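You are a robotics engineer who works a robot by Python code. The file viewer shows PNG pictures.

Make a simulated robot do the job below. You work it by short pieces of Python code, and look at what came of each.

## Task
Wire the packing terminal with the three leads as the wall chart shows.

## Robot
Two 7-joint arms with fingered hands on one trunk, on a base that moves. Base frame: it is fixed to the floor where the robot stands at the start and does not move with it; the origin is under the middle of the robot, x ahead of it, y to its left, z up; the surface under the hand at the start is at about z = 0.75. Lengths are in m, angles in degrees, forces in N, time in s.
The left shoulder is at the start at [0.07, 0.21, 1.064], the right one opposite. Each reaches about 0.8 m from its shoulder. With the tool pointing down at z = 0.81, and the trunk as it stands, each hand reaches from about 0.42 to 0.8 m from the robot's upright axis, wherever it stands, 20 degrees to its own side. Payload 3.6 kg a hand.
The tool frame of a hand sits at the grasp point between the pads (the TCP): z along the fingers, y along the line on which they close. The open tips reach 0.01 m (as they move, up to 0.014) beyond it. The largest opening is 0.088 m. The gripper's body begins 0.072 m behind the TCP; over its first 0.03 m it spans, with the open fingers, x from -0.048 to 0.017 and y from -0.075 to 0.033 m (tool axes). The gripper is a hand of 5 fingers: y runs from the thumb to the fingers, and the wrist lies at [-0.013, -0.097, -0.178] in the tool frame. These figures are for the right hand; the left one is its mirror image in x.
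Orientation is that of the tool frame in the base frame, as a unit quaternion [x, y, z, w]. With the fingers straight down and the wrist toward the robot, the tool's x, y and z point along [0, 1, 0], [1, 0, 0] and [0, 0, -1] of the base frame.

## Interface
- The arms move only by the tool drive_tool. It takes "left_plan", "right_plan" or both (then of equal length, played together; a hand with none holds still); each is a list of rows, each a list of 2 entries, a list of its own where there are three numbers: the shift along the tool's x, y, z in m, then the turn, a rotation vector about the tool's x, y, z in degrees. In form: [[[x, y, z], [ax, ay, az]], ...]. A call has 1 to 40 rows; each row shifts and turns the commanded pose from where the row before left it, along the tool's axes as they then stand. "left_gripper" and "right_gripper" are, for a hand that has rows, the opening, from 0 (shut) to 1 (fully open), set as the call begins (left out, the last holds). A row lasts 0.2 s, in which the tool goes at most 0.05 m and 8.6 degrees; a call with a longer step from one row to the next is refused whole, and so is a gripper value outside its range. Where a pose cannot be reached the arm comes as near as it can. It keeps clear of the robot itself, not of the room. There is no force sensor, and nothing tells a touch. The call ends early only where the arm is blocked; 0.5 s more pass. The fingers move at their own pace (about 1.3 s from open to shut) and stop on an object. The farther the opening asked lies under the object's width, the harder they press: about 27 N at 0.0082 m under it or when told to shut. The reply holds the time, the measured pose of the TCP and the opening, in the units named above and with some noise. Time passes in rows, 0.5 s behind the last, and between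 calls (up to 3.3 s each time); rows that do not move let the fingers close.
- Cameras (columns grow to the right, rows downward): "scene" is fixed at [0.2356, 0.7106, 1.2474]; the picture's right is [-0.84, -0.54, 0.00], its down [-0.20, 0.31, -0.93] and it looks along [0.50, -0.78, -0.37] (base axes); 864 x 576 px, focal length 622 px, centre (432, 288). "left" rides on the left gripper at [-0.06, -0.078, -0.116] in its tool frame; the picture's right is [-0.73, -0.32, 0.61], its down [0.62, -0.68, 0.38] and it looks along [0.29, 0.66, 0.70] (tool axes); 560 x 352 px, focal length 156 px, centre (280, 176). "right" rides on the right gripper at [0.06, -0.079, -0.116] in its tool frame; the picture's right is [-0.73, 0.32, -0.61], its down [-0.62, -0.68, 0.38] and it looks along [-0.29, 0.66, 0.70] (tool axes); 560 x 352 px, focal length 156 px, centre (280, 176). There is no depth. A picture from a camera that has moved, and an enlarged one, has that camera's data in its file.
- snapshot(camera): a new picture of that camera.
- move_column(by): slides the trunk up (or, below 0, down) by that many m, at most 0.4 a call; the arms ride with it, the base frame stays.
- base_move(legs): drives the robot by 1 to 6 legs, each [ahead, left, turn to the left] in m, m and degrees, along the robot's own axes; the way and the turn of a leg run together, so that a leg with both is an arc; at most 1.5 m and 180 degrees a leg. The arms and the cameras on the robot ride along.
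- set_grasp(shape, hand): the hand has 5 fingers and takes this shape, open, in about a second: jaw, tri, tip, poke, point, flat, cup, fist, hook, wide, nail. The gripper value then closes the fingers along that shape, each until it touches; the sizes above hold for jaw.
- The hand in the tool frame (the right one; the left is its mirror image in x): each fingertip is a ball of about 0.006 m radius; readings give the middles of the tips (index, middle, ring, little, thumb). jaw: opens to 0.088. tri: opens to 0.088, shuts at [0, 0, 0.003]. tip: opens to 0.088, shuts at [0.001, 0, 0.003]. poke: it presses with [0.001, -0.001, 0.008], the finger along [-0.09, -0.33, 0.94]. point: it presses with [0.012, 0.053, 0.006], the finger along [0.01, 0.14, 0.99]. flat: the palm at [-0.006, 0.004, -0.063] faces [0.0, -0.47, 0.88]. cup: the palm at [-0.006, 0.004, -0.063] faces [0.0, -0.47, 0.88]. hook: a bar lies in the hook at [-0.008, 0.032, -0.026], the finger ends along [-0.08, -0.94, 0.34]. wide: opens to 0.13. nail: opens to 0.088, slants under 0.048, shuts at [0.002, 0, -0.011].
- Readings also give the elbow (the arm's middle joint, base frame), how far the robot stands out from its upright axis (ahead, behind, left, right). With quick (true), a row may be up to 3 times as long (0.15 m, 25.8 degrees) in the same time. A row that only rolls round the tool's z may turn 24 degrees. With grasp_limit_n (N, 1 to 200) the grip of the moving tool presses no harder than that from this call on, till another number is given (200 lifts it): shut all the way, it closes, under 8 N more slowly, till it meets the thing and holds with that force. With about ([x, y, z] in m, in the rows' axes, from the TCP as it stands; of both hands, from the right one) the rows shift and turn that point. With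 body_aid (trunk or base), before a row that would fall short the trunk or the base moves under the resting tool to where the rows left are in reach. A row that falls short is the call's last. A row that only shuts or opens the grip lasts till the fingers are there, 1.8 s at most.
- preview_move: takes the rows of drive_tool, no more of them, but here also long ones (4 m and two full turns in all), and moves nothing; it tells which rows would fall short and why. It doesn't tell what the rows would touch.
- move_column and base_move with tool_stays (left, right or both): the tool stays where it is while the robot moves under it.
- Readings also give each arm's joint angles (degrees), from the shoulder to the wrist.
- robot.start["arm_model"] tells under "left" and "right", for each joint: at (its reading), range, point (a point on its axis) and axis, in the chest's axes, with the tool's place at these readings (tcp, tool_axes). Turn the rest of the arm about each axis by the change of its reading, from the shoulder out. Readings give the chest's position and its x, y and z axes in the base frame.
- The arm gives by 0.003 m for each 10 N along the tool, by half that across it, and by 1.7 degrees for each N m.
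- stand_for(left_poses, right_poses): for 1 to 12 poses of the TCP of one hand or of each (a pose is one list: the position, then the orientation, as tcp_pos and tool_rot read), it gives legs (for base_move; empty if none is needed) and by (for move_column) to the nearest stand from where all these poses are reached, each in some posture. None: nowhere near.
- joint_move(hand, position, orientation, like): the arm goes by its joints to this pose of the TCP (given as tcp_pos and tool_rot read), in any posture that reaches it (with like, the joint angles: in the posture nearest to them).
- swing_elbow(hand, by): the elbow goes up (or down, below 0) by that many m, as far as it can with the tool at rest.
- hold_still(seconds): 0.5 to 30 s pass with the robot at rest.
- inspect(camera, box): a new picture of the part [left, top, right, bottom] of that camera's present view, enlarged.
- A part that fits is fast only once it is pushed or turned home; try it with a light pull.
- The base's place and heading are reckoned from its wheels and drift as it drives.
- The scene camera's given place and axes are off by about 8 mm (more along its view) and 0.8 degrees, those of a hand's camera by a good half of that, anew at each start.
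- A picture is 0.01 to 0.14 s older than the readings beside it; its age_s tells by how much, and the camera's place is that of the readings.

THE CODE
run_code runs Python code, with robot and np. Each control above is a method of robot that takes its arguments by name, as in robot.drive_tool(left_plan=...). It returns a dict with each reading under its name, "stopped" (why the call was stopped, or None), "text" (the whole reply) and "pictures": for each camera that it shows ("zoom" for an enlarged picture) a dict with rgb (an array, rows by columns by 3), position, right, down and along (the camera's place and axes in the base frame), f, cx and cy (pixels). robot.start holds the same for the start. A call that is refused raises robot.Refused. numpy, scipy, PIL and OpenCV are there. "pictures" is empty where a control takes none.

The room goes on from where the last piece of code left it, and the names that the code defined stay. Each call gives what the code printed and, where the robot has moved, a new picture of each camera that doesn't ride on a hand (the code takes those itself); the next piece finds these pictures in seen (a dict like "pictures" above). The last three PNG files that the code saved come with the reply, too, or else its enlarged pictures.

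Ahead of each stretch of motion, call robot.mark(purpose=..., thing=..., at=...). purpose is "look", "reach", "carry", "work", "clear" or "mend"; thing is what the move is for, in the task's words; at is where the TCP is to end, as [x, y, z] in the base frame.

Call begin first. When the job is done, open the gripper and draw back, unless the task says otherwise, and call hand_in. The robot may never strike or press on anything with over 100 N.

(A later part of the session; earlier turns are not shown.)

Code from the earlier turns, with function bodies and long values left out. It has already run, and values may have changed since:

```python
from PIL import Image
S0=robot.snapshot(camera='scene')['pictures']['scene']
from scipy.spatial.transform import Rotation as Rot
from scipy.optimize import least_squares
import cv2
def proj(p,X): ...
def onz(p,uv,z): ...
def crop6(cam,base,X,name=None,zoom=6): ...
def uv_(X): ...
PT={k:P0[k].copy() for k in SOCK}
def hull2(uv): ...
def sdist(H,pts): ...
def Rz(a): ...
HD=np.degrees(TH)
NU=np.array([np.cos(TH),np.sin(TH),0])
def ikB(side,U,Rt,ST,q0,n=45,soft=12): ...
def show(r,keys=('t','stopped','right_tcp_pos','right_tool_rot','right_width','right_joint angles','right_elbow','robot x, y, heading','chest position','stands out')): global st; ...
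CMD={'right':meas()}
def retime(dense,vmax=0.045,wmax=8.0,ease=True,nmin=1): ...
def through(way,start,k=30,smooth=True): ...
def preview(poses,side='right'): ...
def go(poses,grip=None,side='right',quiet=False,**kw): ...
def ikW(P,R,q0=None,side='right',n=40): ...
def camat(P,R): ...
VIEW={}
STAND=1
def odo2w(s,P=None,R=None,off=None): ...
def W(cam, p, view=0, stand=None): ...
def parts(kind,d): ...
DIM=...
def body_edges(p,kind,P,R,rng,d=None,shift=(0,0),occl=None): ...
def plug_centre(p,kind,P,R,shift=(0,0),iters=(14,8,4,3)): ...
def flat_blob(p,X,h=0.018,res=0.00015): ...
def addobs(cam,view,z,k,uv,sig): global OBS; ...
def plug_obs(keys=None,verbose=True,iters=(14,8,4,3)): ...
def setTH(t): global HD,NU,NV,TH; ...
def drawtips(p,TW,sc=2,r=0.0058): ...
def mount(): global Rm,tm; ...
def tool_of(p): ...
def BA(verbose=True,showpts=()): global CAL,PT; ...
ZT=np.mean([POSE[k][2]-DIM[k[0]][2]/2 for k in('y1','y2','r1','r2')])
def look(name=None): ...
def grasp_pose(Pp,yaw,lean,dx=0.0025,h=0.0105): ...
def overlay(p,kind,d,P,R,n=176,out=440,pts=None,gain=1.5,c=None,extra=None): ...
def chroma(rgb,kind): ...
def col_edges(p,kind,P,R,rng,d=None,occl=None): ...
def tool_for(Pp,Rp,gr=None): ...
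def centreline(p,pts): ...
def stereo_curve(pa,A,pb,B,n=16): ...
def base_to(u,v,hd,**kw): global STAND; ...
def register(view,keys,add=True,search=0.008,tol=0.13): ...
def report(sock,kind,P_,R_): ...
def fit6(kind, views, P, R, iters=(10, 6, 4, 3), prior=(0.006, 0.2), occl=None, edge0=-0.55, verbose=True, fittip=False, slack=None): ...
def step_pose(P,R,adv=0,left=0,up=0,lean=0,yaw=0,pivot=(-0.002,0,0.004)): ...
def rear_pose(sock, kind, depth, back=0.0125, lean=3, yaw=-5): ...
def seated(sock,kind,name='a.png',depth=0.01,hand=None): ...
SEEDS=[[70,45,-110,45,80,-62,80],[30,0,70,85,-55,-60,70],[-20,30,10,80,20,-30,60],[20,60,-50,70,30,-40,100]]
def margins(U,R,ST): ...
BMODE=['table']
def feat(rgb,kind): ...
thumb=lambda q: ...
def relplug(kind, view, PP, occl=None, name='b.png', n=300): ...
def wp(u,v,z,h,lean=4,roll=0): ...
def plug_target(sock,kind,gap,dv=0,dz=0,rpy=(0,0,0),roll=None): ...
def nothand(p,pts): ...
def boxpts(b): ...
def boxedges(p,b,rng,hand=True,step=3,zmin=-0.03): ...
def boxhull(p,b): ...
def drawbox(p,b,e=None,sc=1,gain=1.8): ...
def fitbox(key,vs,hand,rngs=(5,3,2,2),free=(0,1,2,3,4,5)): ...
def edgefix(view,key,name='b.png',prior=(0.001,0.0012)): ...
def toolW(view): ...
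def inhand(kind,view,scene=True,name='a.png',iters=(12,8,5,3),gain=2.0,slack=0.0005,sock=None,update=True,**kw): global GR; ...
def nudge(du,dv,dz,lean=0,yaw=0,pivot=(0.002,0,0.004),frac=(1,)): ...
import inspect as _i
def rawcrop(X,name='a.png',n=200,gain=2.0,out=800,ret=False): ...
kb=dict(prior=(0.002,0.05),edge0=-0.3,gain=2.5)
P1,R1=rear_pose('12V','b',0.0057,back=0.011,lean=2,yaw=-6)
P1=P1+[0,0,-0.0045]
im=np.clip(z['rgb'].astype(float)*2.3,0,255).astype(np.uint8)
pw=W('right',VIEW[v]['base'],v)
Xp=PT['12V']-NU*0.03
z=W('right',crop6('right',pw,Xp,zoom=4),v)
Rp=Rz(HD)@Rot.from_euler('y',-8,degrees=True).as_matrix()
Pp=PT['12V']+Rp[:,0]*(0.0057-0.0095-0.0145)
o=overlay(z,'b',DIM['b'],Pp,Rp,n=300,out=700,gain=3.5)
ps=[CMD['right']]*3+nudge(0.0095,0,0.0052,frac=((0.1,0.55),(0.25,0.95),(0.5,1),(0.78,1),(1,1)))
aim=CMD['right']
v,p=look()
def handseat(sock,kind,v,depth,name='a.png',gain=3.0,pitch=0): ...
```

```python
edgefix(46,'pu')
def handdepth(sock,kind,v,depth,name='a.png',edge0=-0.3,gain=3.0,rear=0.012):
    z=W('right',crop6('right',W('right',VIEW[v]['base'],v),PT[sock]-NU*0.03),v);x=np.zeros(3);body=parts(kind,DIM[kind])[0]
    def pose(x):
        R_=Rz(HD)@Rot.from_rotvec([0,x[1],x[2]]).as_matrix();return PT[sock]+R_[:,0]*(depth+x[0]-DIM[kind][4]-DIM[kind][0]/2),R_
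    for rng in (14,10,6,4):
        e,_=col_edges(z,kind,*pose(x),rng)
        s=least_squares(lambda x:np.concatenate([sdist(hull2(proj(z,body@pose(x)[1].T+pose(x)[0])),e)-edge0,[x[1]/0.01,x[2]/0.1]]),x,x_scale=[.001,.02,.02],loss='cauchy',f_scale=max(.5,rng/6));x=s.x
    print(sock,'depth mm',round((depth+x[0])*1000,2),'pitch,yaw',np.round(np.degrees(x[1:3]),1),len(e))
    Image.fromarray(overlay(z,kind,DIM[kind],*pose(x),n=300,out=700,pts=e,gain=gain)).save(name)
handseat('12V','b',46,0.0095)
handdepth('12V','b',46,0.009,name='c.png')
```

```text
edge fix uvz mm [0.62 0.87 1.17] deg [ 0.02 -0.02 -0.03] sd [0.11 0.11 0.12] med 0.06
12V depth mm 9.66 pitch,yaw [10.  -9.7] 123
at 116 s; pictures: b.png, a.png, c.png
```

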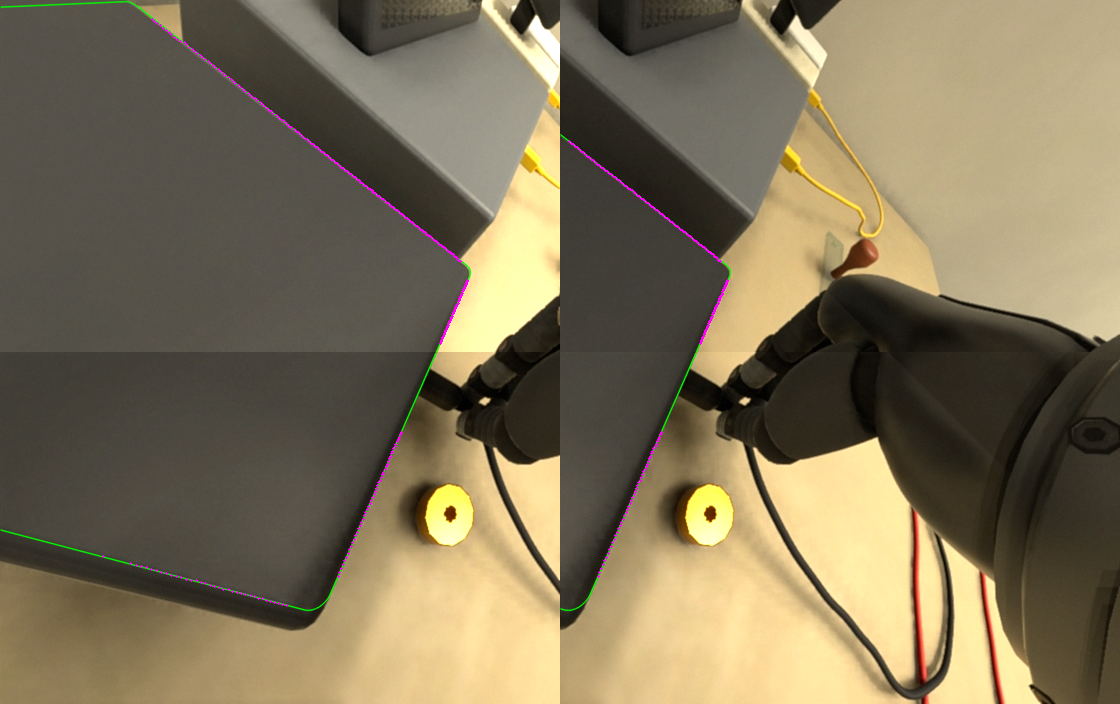

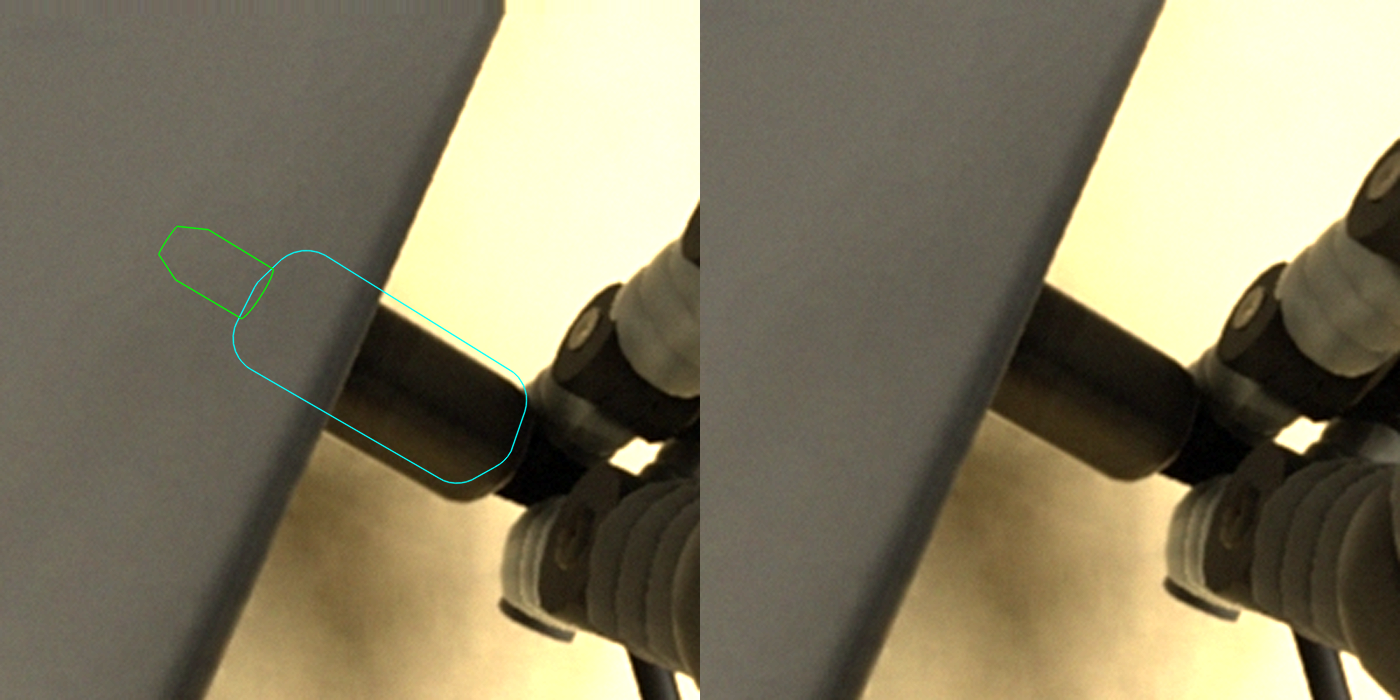

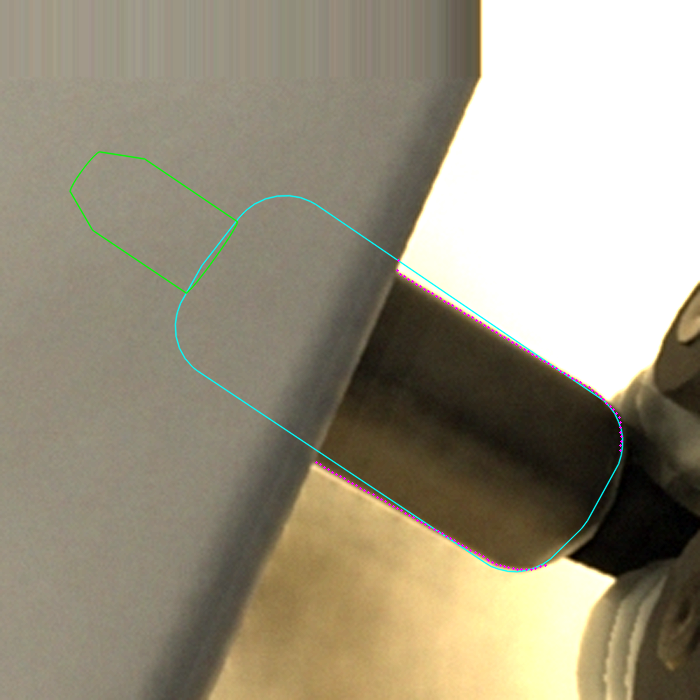

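```python
rawcrop(PT['12V']-NU*0.012,'a.png',n=260,gain=2.2)
```

```text
at 116 s; pictures: a.png
```

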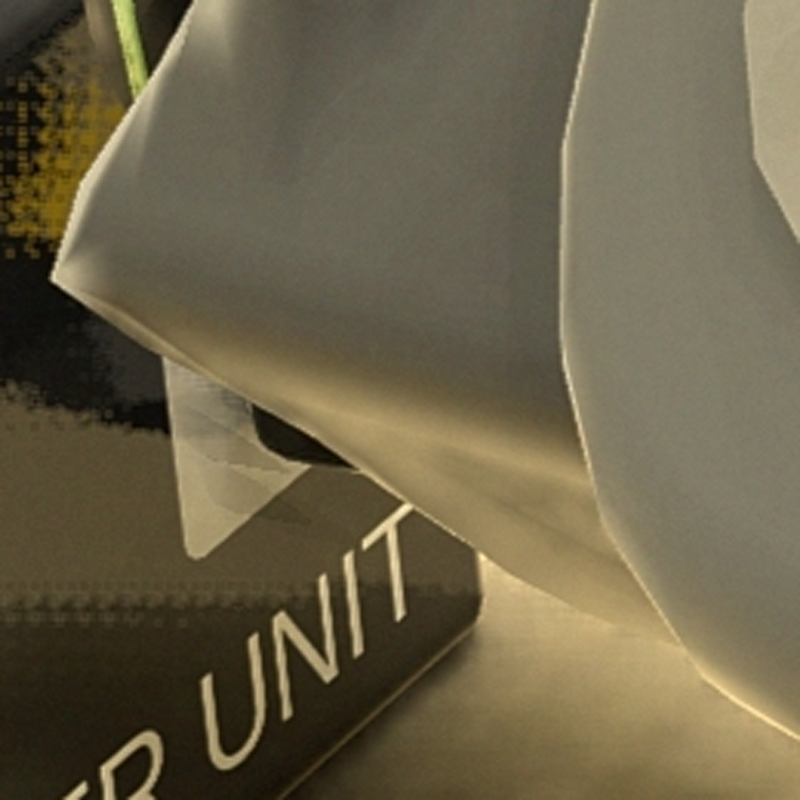

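```python
def cmpdepth(sock,kind,depths,name='a.png',n=110,gain=2.6):
    z=W('scene',crop6('scene',W('scene',S0),PT[sock]-NU*0.005));T=[]
    for d in depths:
        Rp=Rz(HD);Pp=PT[sock]+NU*(d-DIM[kind][4]-DIM[kind][0]/2)
        c=proj(z,PT[sock]-NU*0.003);raw=cv2.resize(cv2.getRectSubPix(z['rgb'],(n,n),tuple(map(float,c-0.5))),(550,550),interpolation=cv2.INTER_CUBIC)
        im=np.clip(raw*gain,0,255).astype(np.uint8).copy()
        h=hull2(proj(z,parts(kind,DIM[kind])[0]@Rp.T+Pp));h=np.asarray(h)
        q=((h-c)*550/n+275-0.5)
        cv2.polylines(im,[np.round(q*16).astype(np.int32)],True,(0,255,255),1,cv2.LINE_AA,4)
        T.append(im)
    Image.fromarray(np.hstack(T)).save(name)
cmpdepth('12V','b',[0.0095,0.0085,0.0075])
```

```text
at 116 s; pictures: a.png
```

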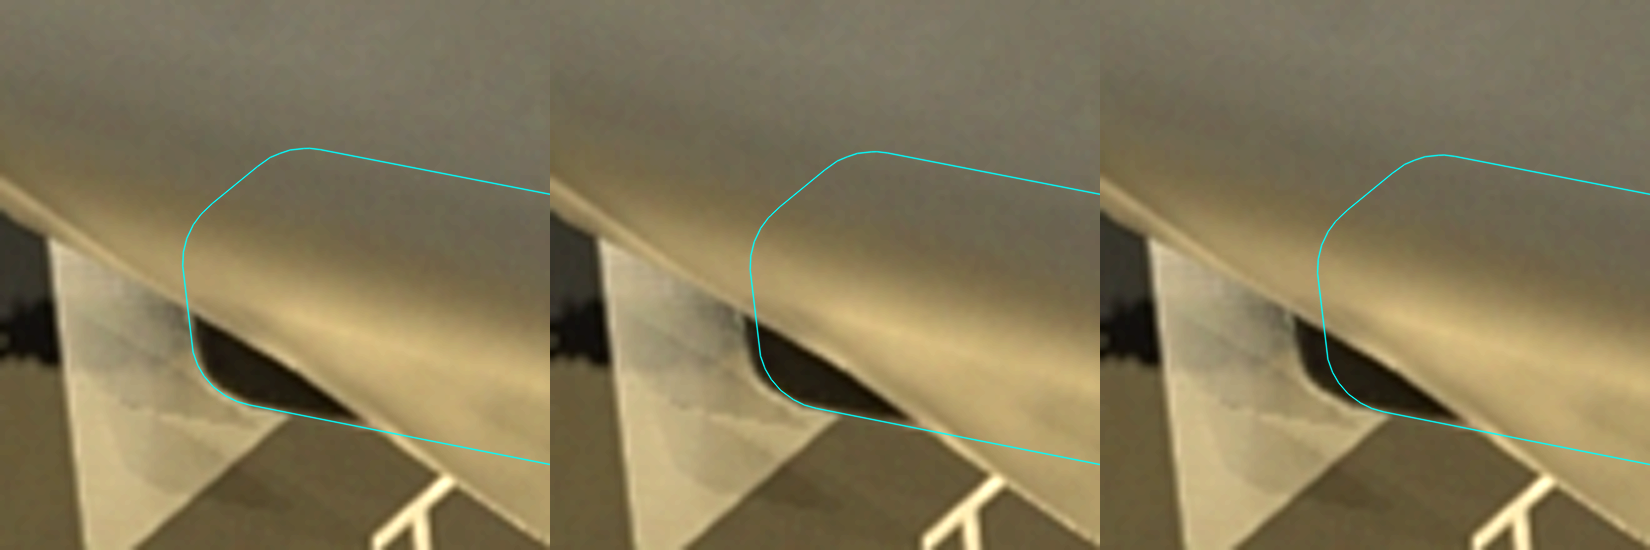

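```python
CMD['right']=aim
ps=nudge(-0.0068,0,0,frac=(0.5,0.85,1))
r=go(ps);aim=CMD['right']
v,p=look()
edgefix(v,'pu');handseat('12V','b',v,0.0095,name='b.png')
cmpdepth('12V','b',[0.0095,0.0085])
```

```text
t 117.0; stopped None; right_width 0.0005; right_joint angles [41.3, -2.8, 66.0, 74.7, -70.2, -72.3, 65.3]; right_elbow [0.5258, 0.3477, 0.9882]; 
  tcp [0.8311 0.1538 0.7933] uvz [ 0.8444 -0.0368  0.7933] err mm (uvz) [ 1.9 -0.7 -0.1] deg [ 0.02 -0.11  0.09]
view 47 tool(room) uvz [ 0.8493 -0.0271  0.7933] vs aim mm [ 0.3 -0.5 -0.2] deg [-0.08 -0.05  0.04]
edge fix uvz mm [ 0.14 -0.31  0.1 ] deg [ 0.02 -0.02 -0.02] sd [0.1  0.11 0.11] med 0.05
at 117 s; pictures: scene, b.png, a.png
```

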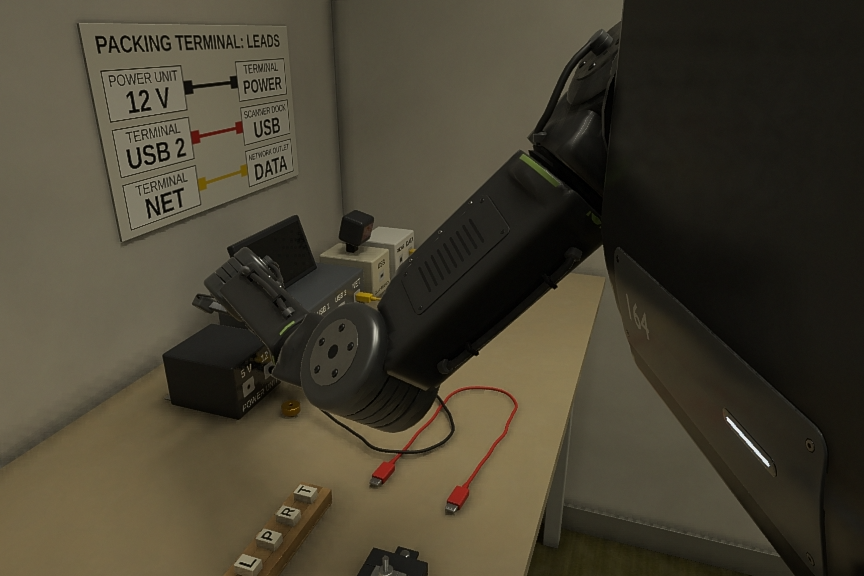

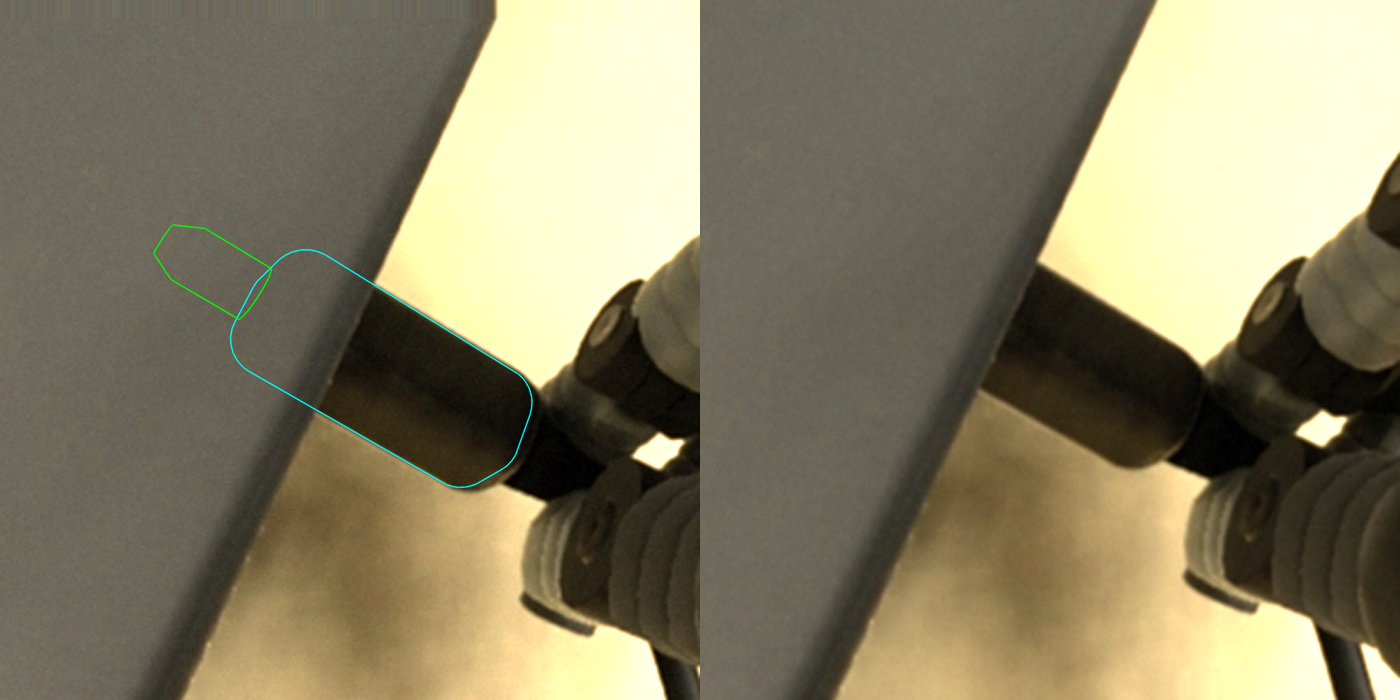

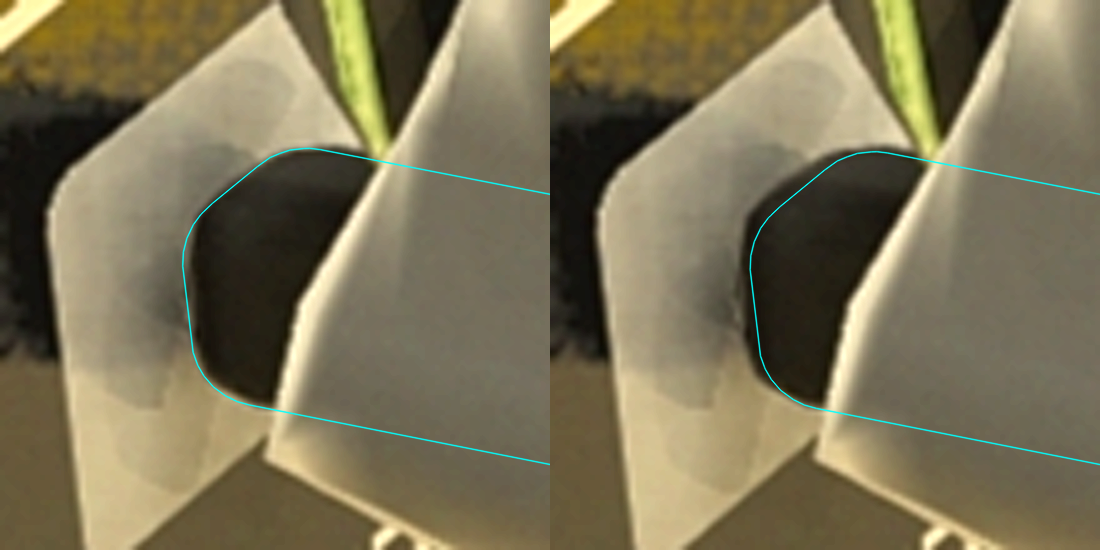

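```python
CMD['right']=aim
sw=W('scene',S0)
A=onz(sw,np.array([391.5,363.5]),ZT+0.0057);B=onz(sw,np.array([408.5,370.]),ZT+0.0057)
print(uv_(A),uv_(B),np.degrees(np.arctan2(*(uv_(A-B)[[1,0]]))))
pw=W('right',VIEW[47]['base'],47);print(proj(pw,(A+B)/2))
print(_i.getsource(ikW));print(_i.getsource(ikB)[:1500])
print(SEEDS)
```

```text
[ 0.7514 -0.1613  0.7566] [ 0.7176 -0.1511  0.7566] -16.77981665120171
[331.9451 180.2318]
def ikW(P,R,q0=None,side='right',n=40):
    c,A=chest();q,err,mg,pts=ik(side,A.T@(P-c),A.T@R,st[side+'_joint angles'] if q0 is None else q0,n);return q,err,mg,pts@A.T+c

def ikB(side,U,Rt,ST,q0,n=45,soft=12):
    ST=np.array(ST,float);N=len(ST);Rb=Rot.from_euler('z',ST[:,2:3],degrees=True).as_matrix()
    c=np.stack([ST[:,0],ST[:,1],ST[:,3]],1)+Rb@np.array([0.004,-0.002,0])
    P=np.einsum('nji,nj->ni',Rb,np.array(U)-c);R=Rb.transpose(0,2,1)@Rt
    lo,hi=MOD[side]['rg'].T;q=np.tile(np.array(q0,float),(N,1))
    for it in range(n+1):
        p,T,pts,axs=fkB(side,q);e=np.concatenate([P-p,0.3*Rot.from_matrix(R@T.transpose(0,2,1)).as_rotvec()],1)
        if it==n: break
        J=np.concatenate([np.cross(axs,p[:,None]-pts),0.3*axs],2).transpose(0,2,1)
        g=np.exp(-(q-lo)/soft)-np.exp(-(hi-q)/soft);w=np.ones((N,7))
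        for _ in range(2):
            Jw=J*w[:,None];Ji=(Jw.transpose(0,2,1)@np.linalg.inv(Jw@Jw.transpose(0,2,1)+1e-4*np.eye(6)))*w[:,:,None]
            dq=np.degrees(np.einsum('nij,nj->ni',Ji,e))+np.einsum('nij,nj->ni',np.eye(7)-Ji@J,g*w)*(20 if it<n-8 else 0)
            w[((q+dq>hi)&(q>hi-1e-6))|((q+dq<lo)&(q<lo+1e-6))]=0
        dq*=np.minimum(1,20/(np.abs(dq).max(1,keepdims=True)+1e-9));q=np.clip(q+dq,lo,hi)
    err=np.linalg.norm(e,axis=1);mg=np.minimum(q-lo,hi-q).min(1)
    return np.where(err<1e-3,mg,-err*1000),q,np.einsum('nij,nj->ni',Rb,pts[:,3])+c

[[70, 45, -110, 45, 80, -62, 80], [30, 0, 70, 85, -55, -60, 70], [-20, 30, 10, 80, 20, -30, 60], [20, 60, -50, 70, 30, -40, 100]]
at 117 s; pictures: none, as the robot has not moved
```

```python
P0,R0=CMD['right']
tgt=wp(0.726,-0.153,0.80,-15,lean=5)
up=(P0+[0,0,0.045]-NU*0.008,R0)
mid=wp(0.78,-0.10,0.845,-11,lean=4)
ps=[CMD['right']]*2+retime(through([up,mid,tgt],CMD['right']),vmax=0.035)
t=preview(ps)
if 'every row' in t:
    robot.mark(purpose='clear',thing='black plug in 12 V',at=[float(x) for x in up[0]])
    r=go(ps[:4],grip=0.3) if False else None
print([np.round(uv_(odo2w(STAND,p)[0]),3) for p,_ in ps])
```

```text
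10 rows: every row is in reach
right fingertips at the last pose, as now bent (base frame): [[0.742, -0.004, 0.795], [0.727, -0.001, 0.795], [0.715, 0.005, 0.797], [0.701, 0.004, 0.805], [0.737, 0.008, 0.797]]
[array([ 0.849, -0.027,  0.793]), array([ 0.849, -0.027,  0.793]), array([ 0.846, -0.027,  0.81 ]), array([ 0.835, -0.034,  0.838]), array([ 0.813, -0.06 ,  0.841]), array([ 0.792, -0.086,  0.844]), array([ 0.77 , -0.11 ,  0.836]), array([ 0.749, -0.131,  0.819]), array([ 0.733, -0.146,  0.806]), array([ 0.726, -0.153,  0.8  ])]
at 117 s; pictures: scene
```

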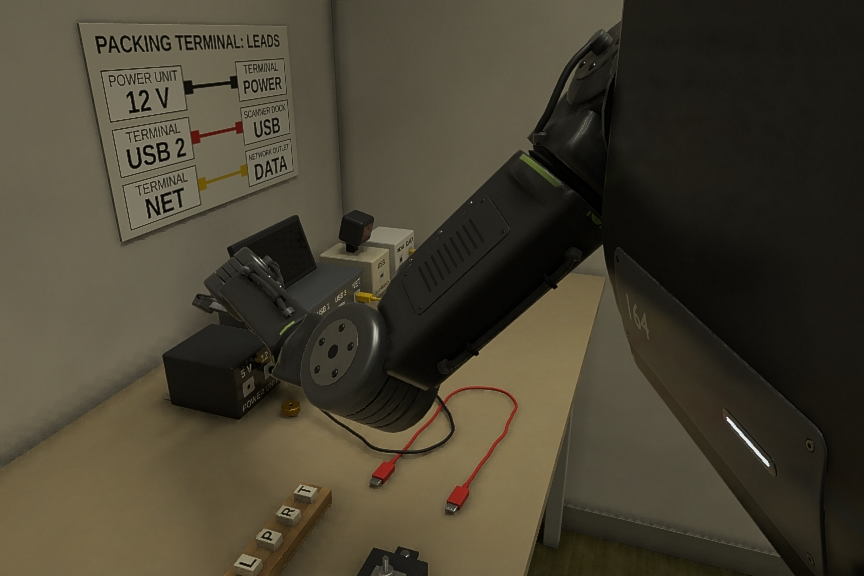

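```python
robot.mark(purpose='reach',thing='free plug of the black lead',at=[float(x) for x in tgt[0]])
r=go(ps,grip=0.3)
v,p=look('h')
Image.fromarray(np.clip(p['rgb']*1.6,0,255).astype(np.uint8)).resize((1120,704),Image.BICUBIC).save('b.png')
rawcrop(PT['12V']-NU*0.02,'a.png',n=260,gain=2.2)
```

```text
t 120.2; stopped None; right_width 0.0267; right_joint angles [34.7, 0.7, 82.5, 93.4, -56.8, -67.7, 47.1]; right_elbow [0.5088, 0.309, 0.9616]; 
  tcp [0.7366 0.0008 0.799 ] uvz [ 0.718  -0.1647  0.799 ] err mm (uvz) [-0.6 -3.  -1. ] deg [ 0.21 -0.05  0.15]
view 48 tool(room) uvz [ 0.7249 -0.1554  0.8   ] vs aim mm [-1.1 -2.4 -0. ] deg [ 0.19 -0.12  0.2 ]
at 120 s; pictures: scene, h.png, b.png, a.png
```

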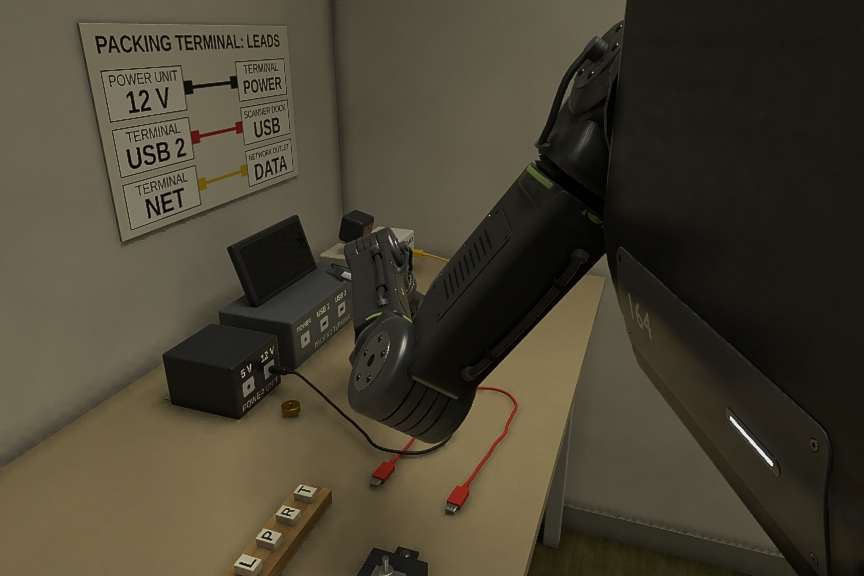

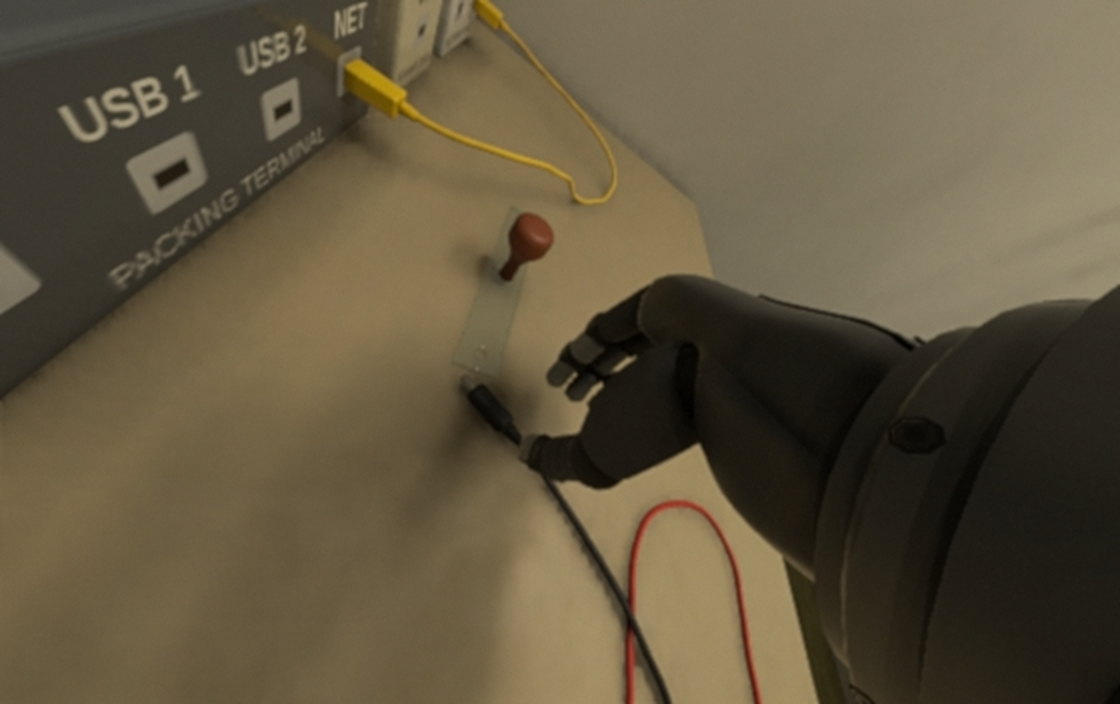

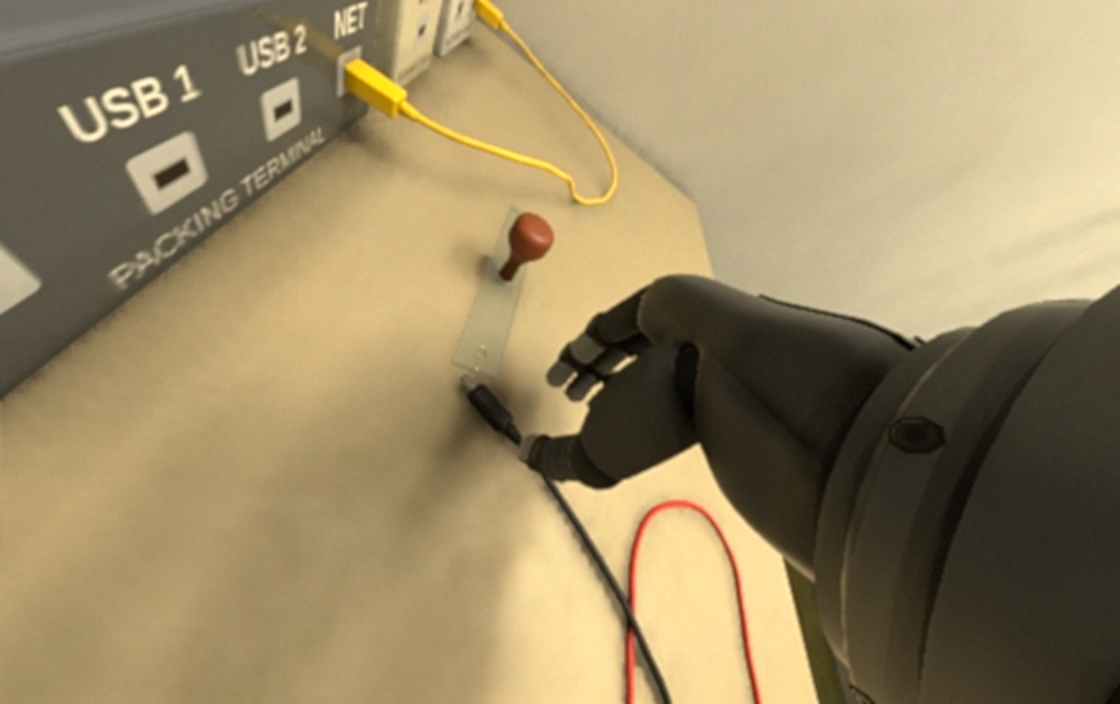

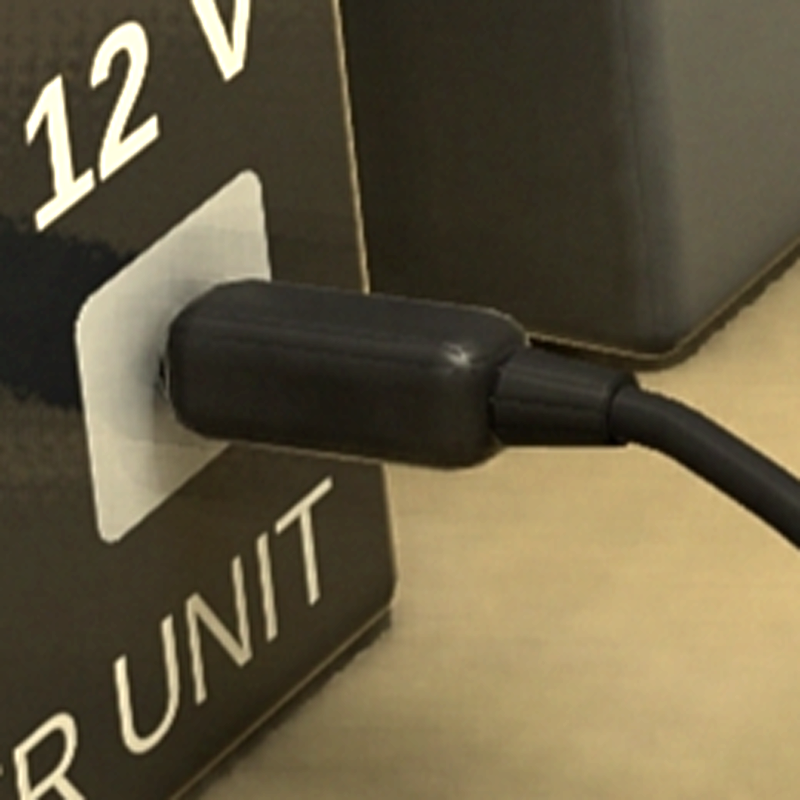

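```python
d=seated('12V','b',depth=0.009,name='b.png')
rawcrop(PT['12V']-NU*0.002,'a.png',n=80,gain=2.4,out=900)
print(DIM)
```

```text
12V depth mm 9.23 gap 0.27 pitch,yaw [1.2 3.3] dz 0.39 med 0.26 99
{'y': array([0.03  , 0.017 , 0.013 , 0.002 , 0.013 , 0.012 , 0.0085, 0.004 , 0.0016]), 'r': array([0.03  , 0.017 , 0.01  , 0.002 , 0.01  , 0.012 , 0.0045, 0.002 , 0.0008]), 'b': array([0.029 , 0.0113, 0.0113, 0.0036, 0.0095, 0.0055, 0.0055, 0.0025, 0.0012])}
at 120 s; pictures: b.png, a.png
```

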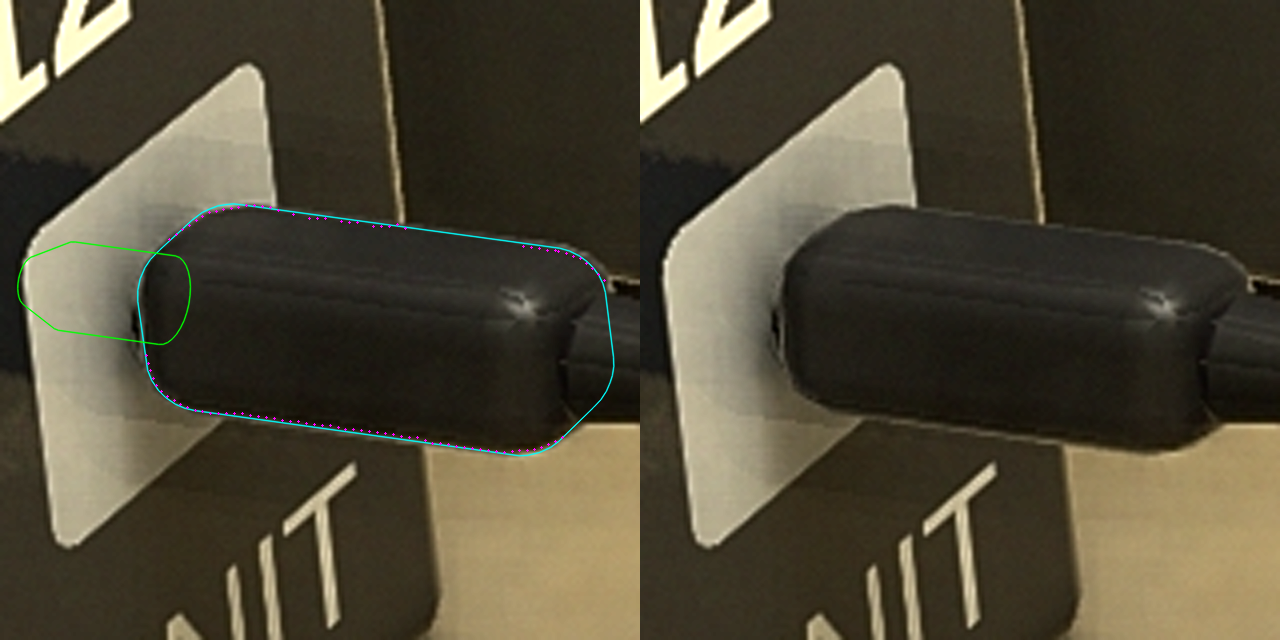

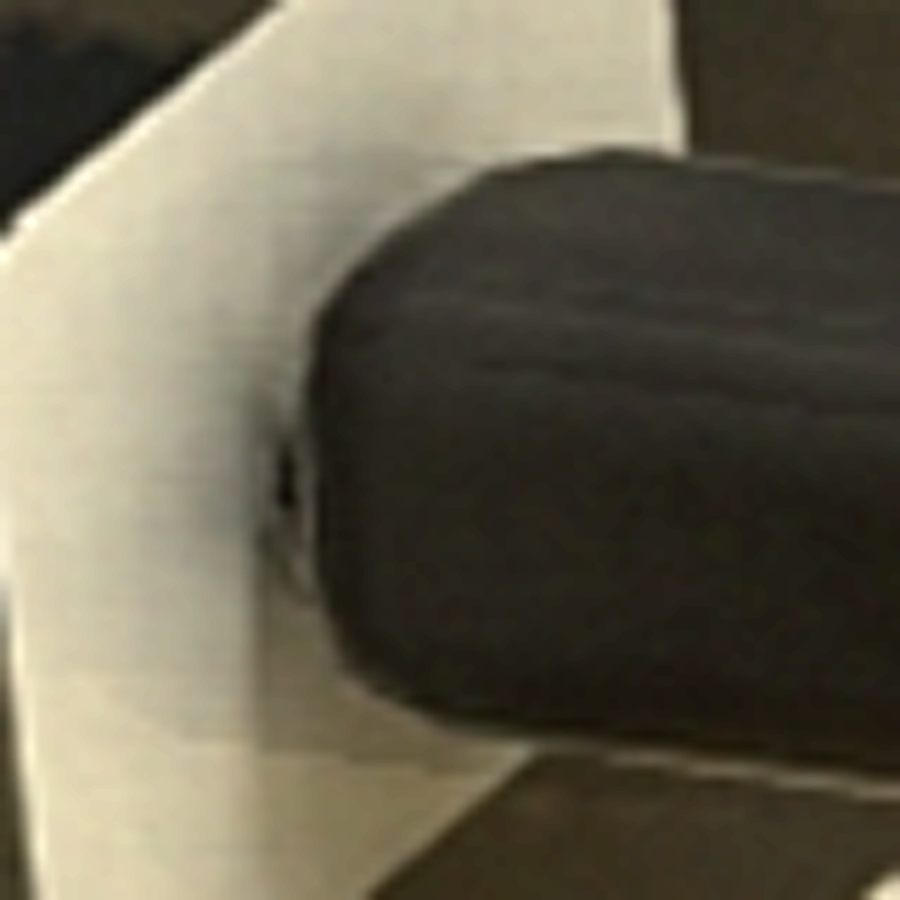

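```python
register(48,['USB1','USB2','POWER','USB'])
BA(verbose=False) if True else None
pw=W('right',VIEW[48]['base'],48)
A=onz(pw,np.array([475.,388.])/2,ZT+0.0057);B=onz(pw,np.array([505.,425.])/2,ZT+0.0057)
print(uv_(A),uv_(B),np.degrees(np.arctan2(*(uv_(A-B)[[1,0]]))))
C=(A+B)/2;yaw=np.degrees(np.arctan2(*((A-B)[[1,0]])))
BMODE[0]='table'
PP=relplug('b',48,np.array([*C,yaw]))
print(uv_(PP[:3]),{k:np.round(uv_(PT[k]),4) for k in ['POWER','USB1','USB2','USB','12V']})
```

```text
USB1 [-0.7 -1.4] 1.02 | USB2 [-1.3 -1.5] 1.03 | USB [-3.2 -1.7] 1.05 | 
[ 0.7547 -0.1734  0.7566] [ 0.7323 -0.1584  0.7566] -33.74617347669133
hand view shift mm [-0.3  0.9  0. ] yaw -30.6 med 0.69
[ 0.7432 -0.165   0.7566] {'POWER': array([ 0.8899, -0.1314,  0.791 ]), 'USB1': array([ 0.8898, -0.1944,  0.791 ]), 'USB2': array([ 0.8898, -0.2584,  0.791 ]), 'USB': array([ 0.8898, -0.4365,  0.791 ]), '12V': array([ 0.8898, -0.0274,  0.791 ])}
at 120 s; pictures: b.png
```

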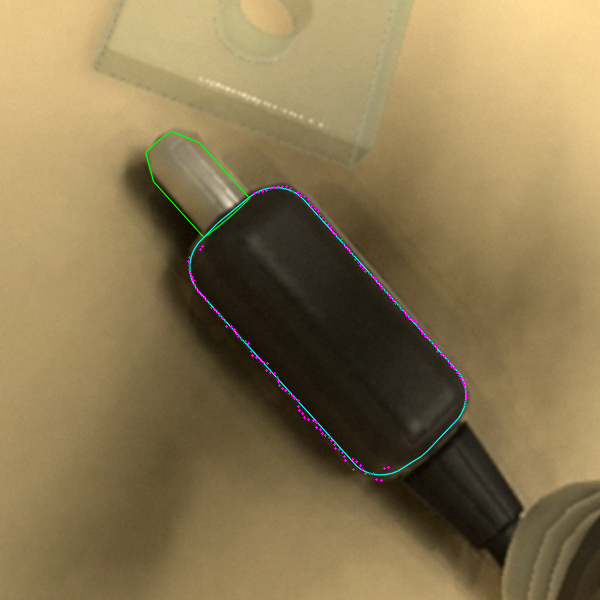

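```python
G=grasp_pose(PP[:3],PP[3],4,dx=0.002,h=0.0105)
above=(G[0]+[0,0,0.016],G[1])
ps=retime(through([above,G],CMD['right']),vmax=0.014,wmax=6)
t=preview(ps)
if 'every row' in t:
    robot.mark(purpose='reach',thing='free plug of the black lead',at=[float(x) for x in G[0]])
    r=go(ps,grip=0.28)
    v,p=look()
    PP2=relplug('b',v,PP)
    Pt,Rt=toolW(v);print('plug in tool',np.round(Rt.T@(PP2[:3]-Pt)*1000,1),'tcp h',Pt[2]-ZT)
```

```text
6 rows: every row is in reach
right fingertips at the last pose, as now bent (base frame): [[0.754, -0.023, 0.756], [0.741, -0.018, 0.756], [0.727, -0.014, 0.758], [0.714, -0.012, 0.767], [0.761, 0.016, 0.757]]
t 121.8; stopped None; right_width 0.0251; right_joint angles [37.4, 7.7, 83.5, 74.1, -69.7, -69.5, 72.7]; right_elbow [0.5356, 0.2818, 0.9736]; 
  tcp [ 0.755  -0.0022  0.7602] uvz [ 0.7352 -0.1717  0.7602] err mm (uvz) [ 1.8  1.3 -1.2] deg [-0.19 -0.03  0.04]
view 49 tool(room) uvz [ 0.7417 -0.1628  0.7621] vs aim mm [0.7 1.5 0.7] deg [-0.14 -0.03  0.05]
hand view shift mm [-1.1  0.3  0. ] yaw -30.5 med 0.8
plug in tool [0.9 1.5 5.6] tcp h 0.011180140059786514
at 122 s; pictures: scene, b.png
```

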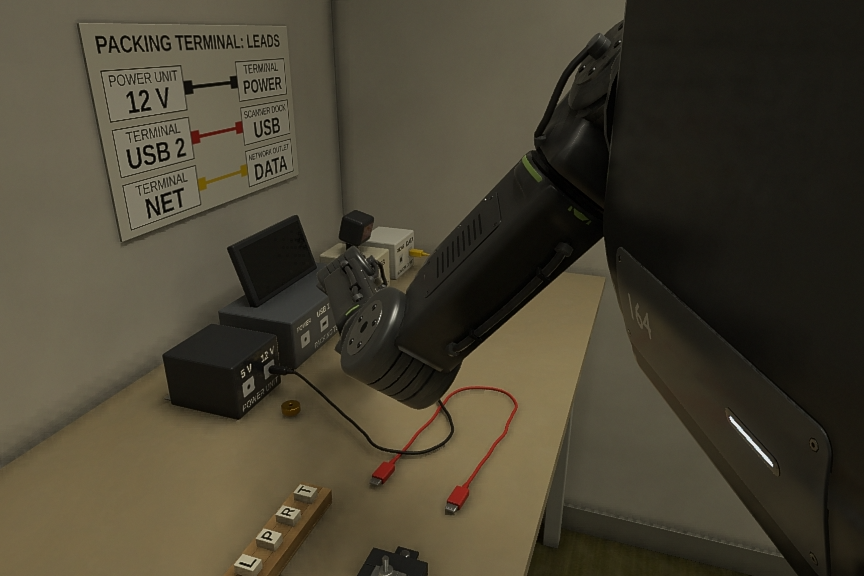

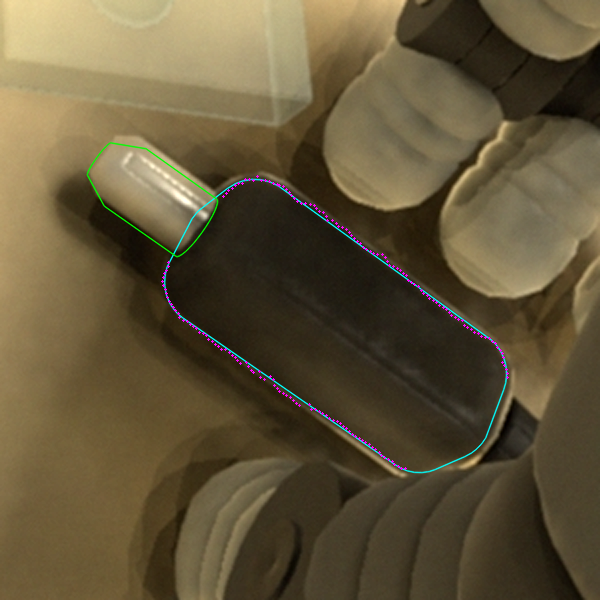

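```python
GR=(np.array([0.0009,0.0,0.005]),Rt.T@Rz(PP2[3]))
P0,R0=CMD['right']
tgt=plug_target('POWER','b',0.072,dz=0.004)
print(uv_(odo2w(STAND,tgt[0])[0]))
up=(P0+[0,0,0.022],R0)
ps=retime(through([up,tgt],CMD['right']),vmax=0.016,wmax=6)
t=preview([CMD['right']]*3+ps)
fin=plug_target('POWER','b',-0.012);t2=preview(ps+retime(through([fin],tgt)))
if 'every row' in t and 'every row' in t2:
    r=go([CMD['right']]*3,grip=0.03,quiet=True)
    print(r['right_width'],r['right_fingertips'])
    robot.mark(purpose='carry',thing='black plug to POWER',at=[float(x) for x in tgt[0]])
    r=go(ps)
    v,p=look()
    register(v,['POWER','USB1','USB2']);BA(verbose=False)
    BMODE[0]='lum'
    P_,R_=inhand('b',v,sock='POWER',scene=False,**kb)
```

```text
[ 0.7926 -0.1314  0.7999]
12 rows: every row is in reach
right fingertips at the last pose, as now bent (base frame): [[0.807, 0.022, 0.794], [0.793, 0.019, 0.794], [0.779, 0.016, 0.796], [0.767, 0.011, 0.805], [0.794, 0.057, 0.795]]
13 rows: every row is in reach
right fingertips at the last pose, as now bent (base frame): [[0.889, 0.04, 0.791], [0.875, 0.037, 0.791], [0.861, 0.034, 0.793], [0.849, 0.029, 0.802], [0.876, 0.075, 0.791]]
stopped None; 
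  tcp [ 0.7551 -0.0019  0.7607] uvz [ 0.7354 -0.1714  0.7607] err mm (uvz) [ 1.3  0.  -1.4] deg [ 0.07  0.01 -0.11]
0.0033 [[0.0045, 0.0088, 0.0049], [-0.0095, 0.0089, 0.0036], [-0.023, 0.0024, 0.0002], [-0.0355, 0.004, -0.0101], [0.0009, -0.0103, 0.0037]]
t 126.4; stopped None; right_width 0.0033; right_joint angles [38.8, 1.7, 79.7, 85.4, -56.8, -61.7, 39.2]; right_elbow [0.5244, 0.3155, 0.9781]; 
  tcp [0.7983 0.0402 0.7969] uvz [ 0.7869 -0.1401  0.7969] err mm (uvz) [ 1.7  0.3 -3. ] deg [0.11 0.09 0.1 ]
view 50 tool(room) uvz [ 0.7935 -0.1307  0.7987] vs aim mm [ 0.9  0.7 -1.2] deg [0.14 0.01 0.02]
POWER [1.6 1.7] 1.02 | USB1 [2.2 1.7] 1.02 | USB2 [2.7 1.7] 0.95 | 
fit [1.24 3.73 2.48] [-0.2 -1.1  0.5] tip [5.5 5.5] med 0.54 [(113, 18)] sd [0.17 0.33 0.52] [2.3 0.7 0.5] slack uvz [0. 0. 0.]
in tool mm [ 2.31 -3.73  2.61] plug uvz [ 0.7955 -0.1276  0.7959] tip [ 0.8195 -0.1274  0.7964] roll,pitch,yaw [-0.  -1.1  0.5]
tip - socket (u,v,z) mm [-70.41   3.96   5.43]
at 126 s; pictures: scene, a.png
```

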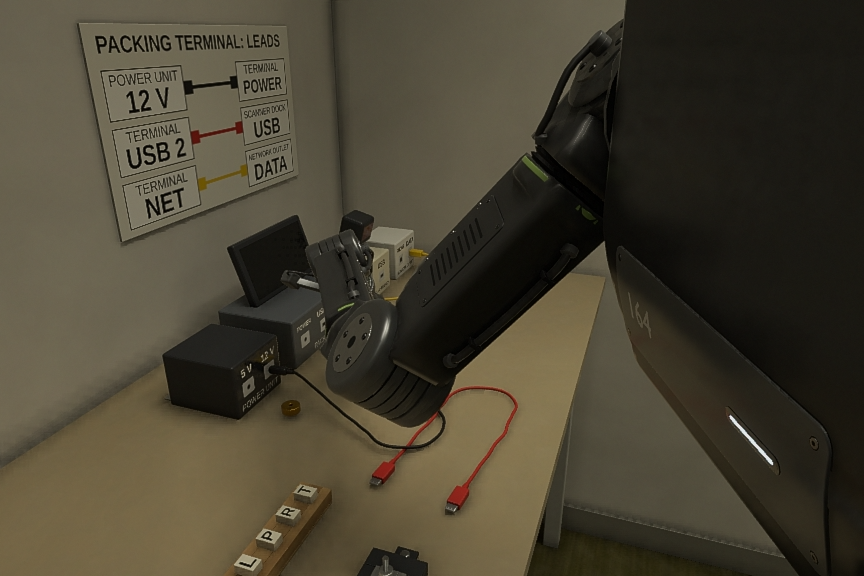

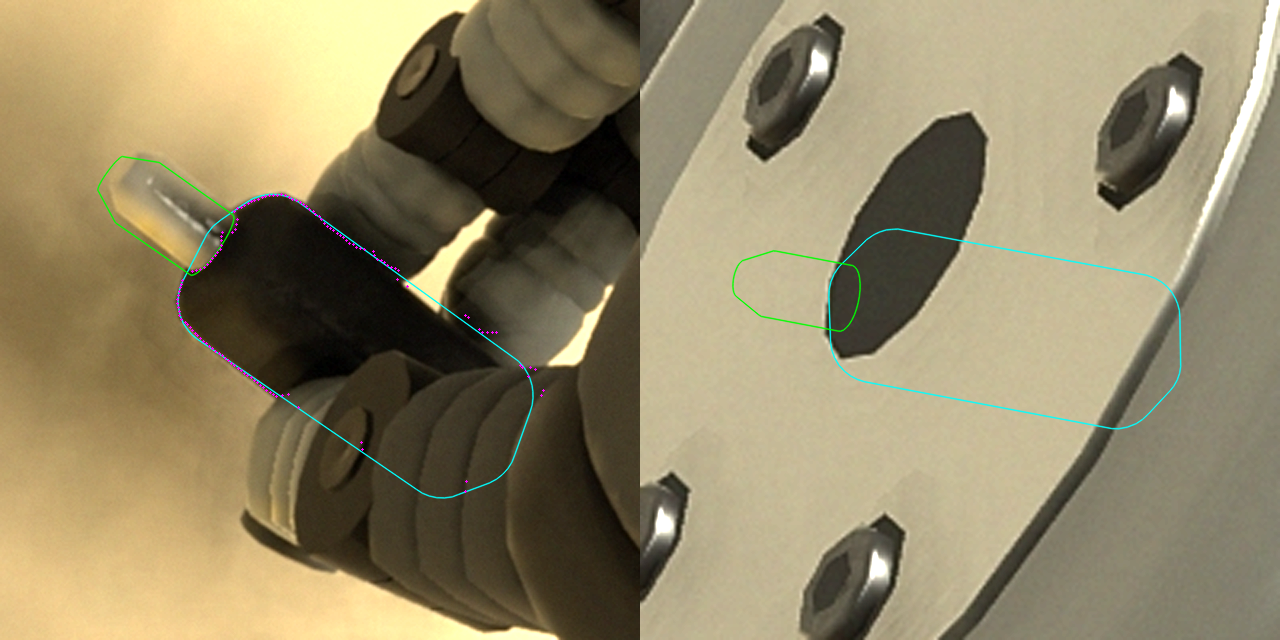

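```python
def segdist(a,b,c,d):
    s=np.linspace(0,1,60)[:,None];A=a+(b-a)*s;B=c+(d-c)*s
    return np.linalg.norm(A[:,None]-B[None],axis=2).min()
camP=W('scene',S0)['position']
def occ(pts,X):
    return np.round([segdist(camP,X,pts[0],pts[3]),segdist(camP,X,pts[3],pts[5])],3)
q,err,mg,pts=ikW(*CMD['right'],n=1);print(np.round(pts,3),q)
```

```text
[[0.307 0.287 1.211]
 [0.348 0.232 1.211]
 [0.396 0.264 1.139]
 [0.528 0.318 0.977]
 [0.609 0.266 0.961]
 [0.752 0.129 0.975]
 [0.762 0.098 0.931]] [ 38.9809   1.7143  79.5721  85.415  -56.9889 -61.8904  39.2222]
at 126 s; pictures: none, as the robot has not moved
```

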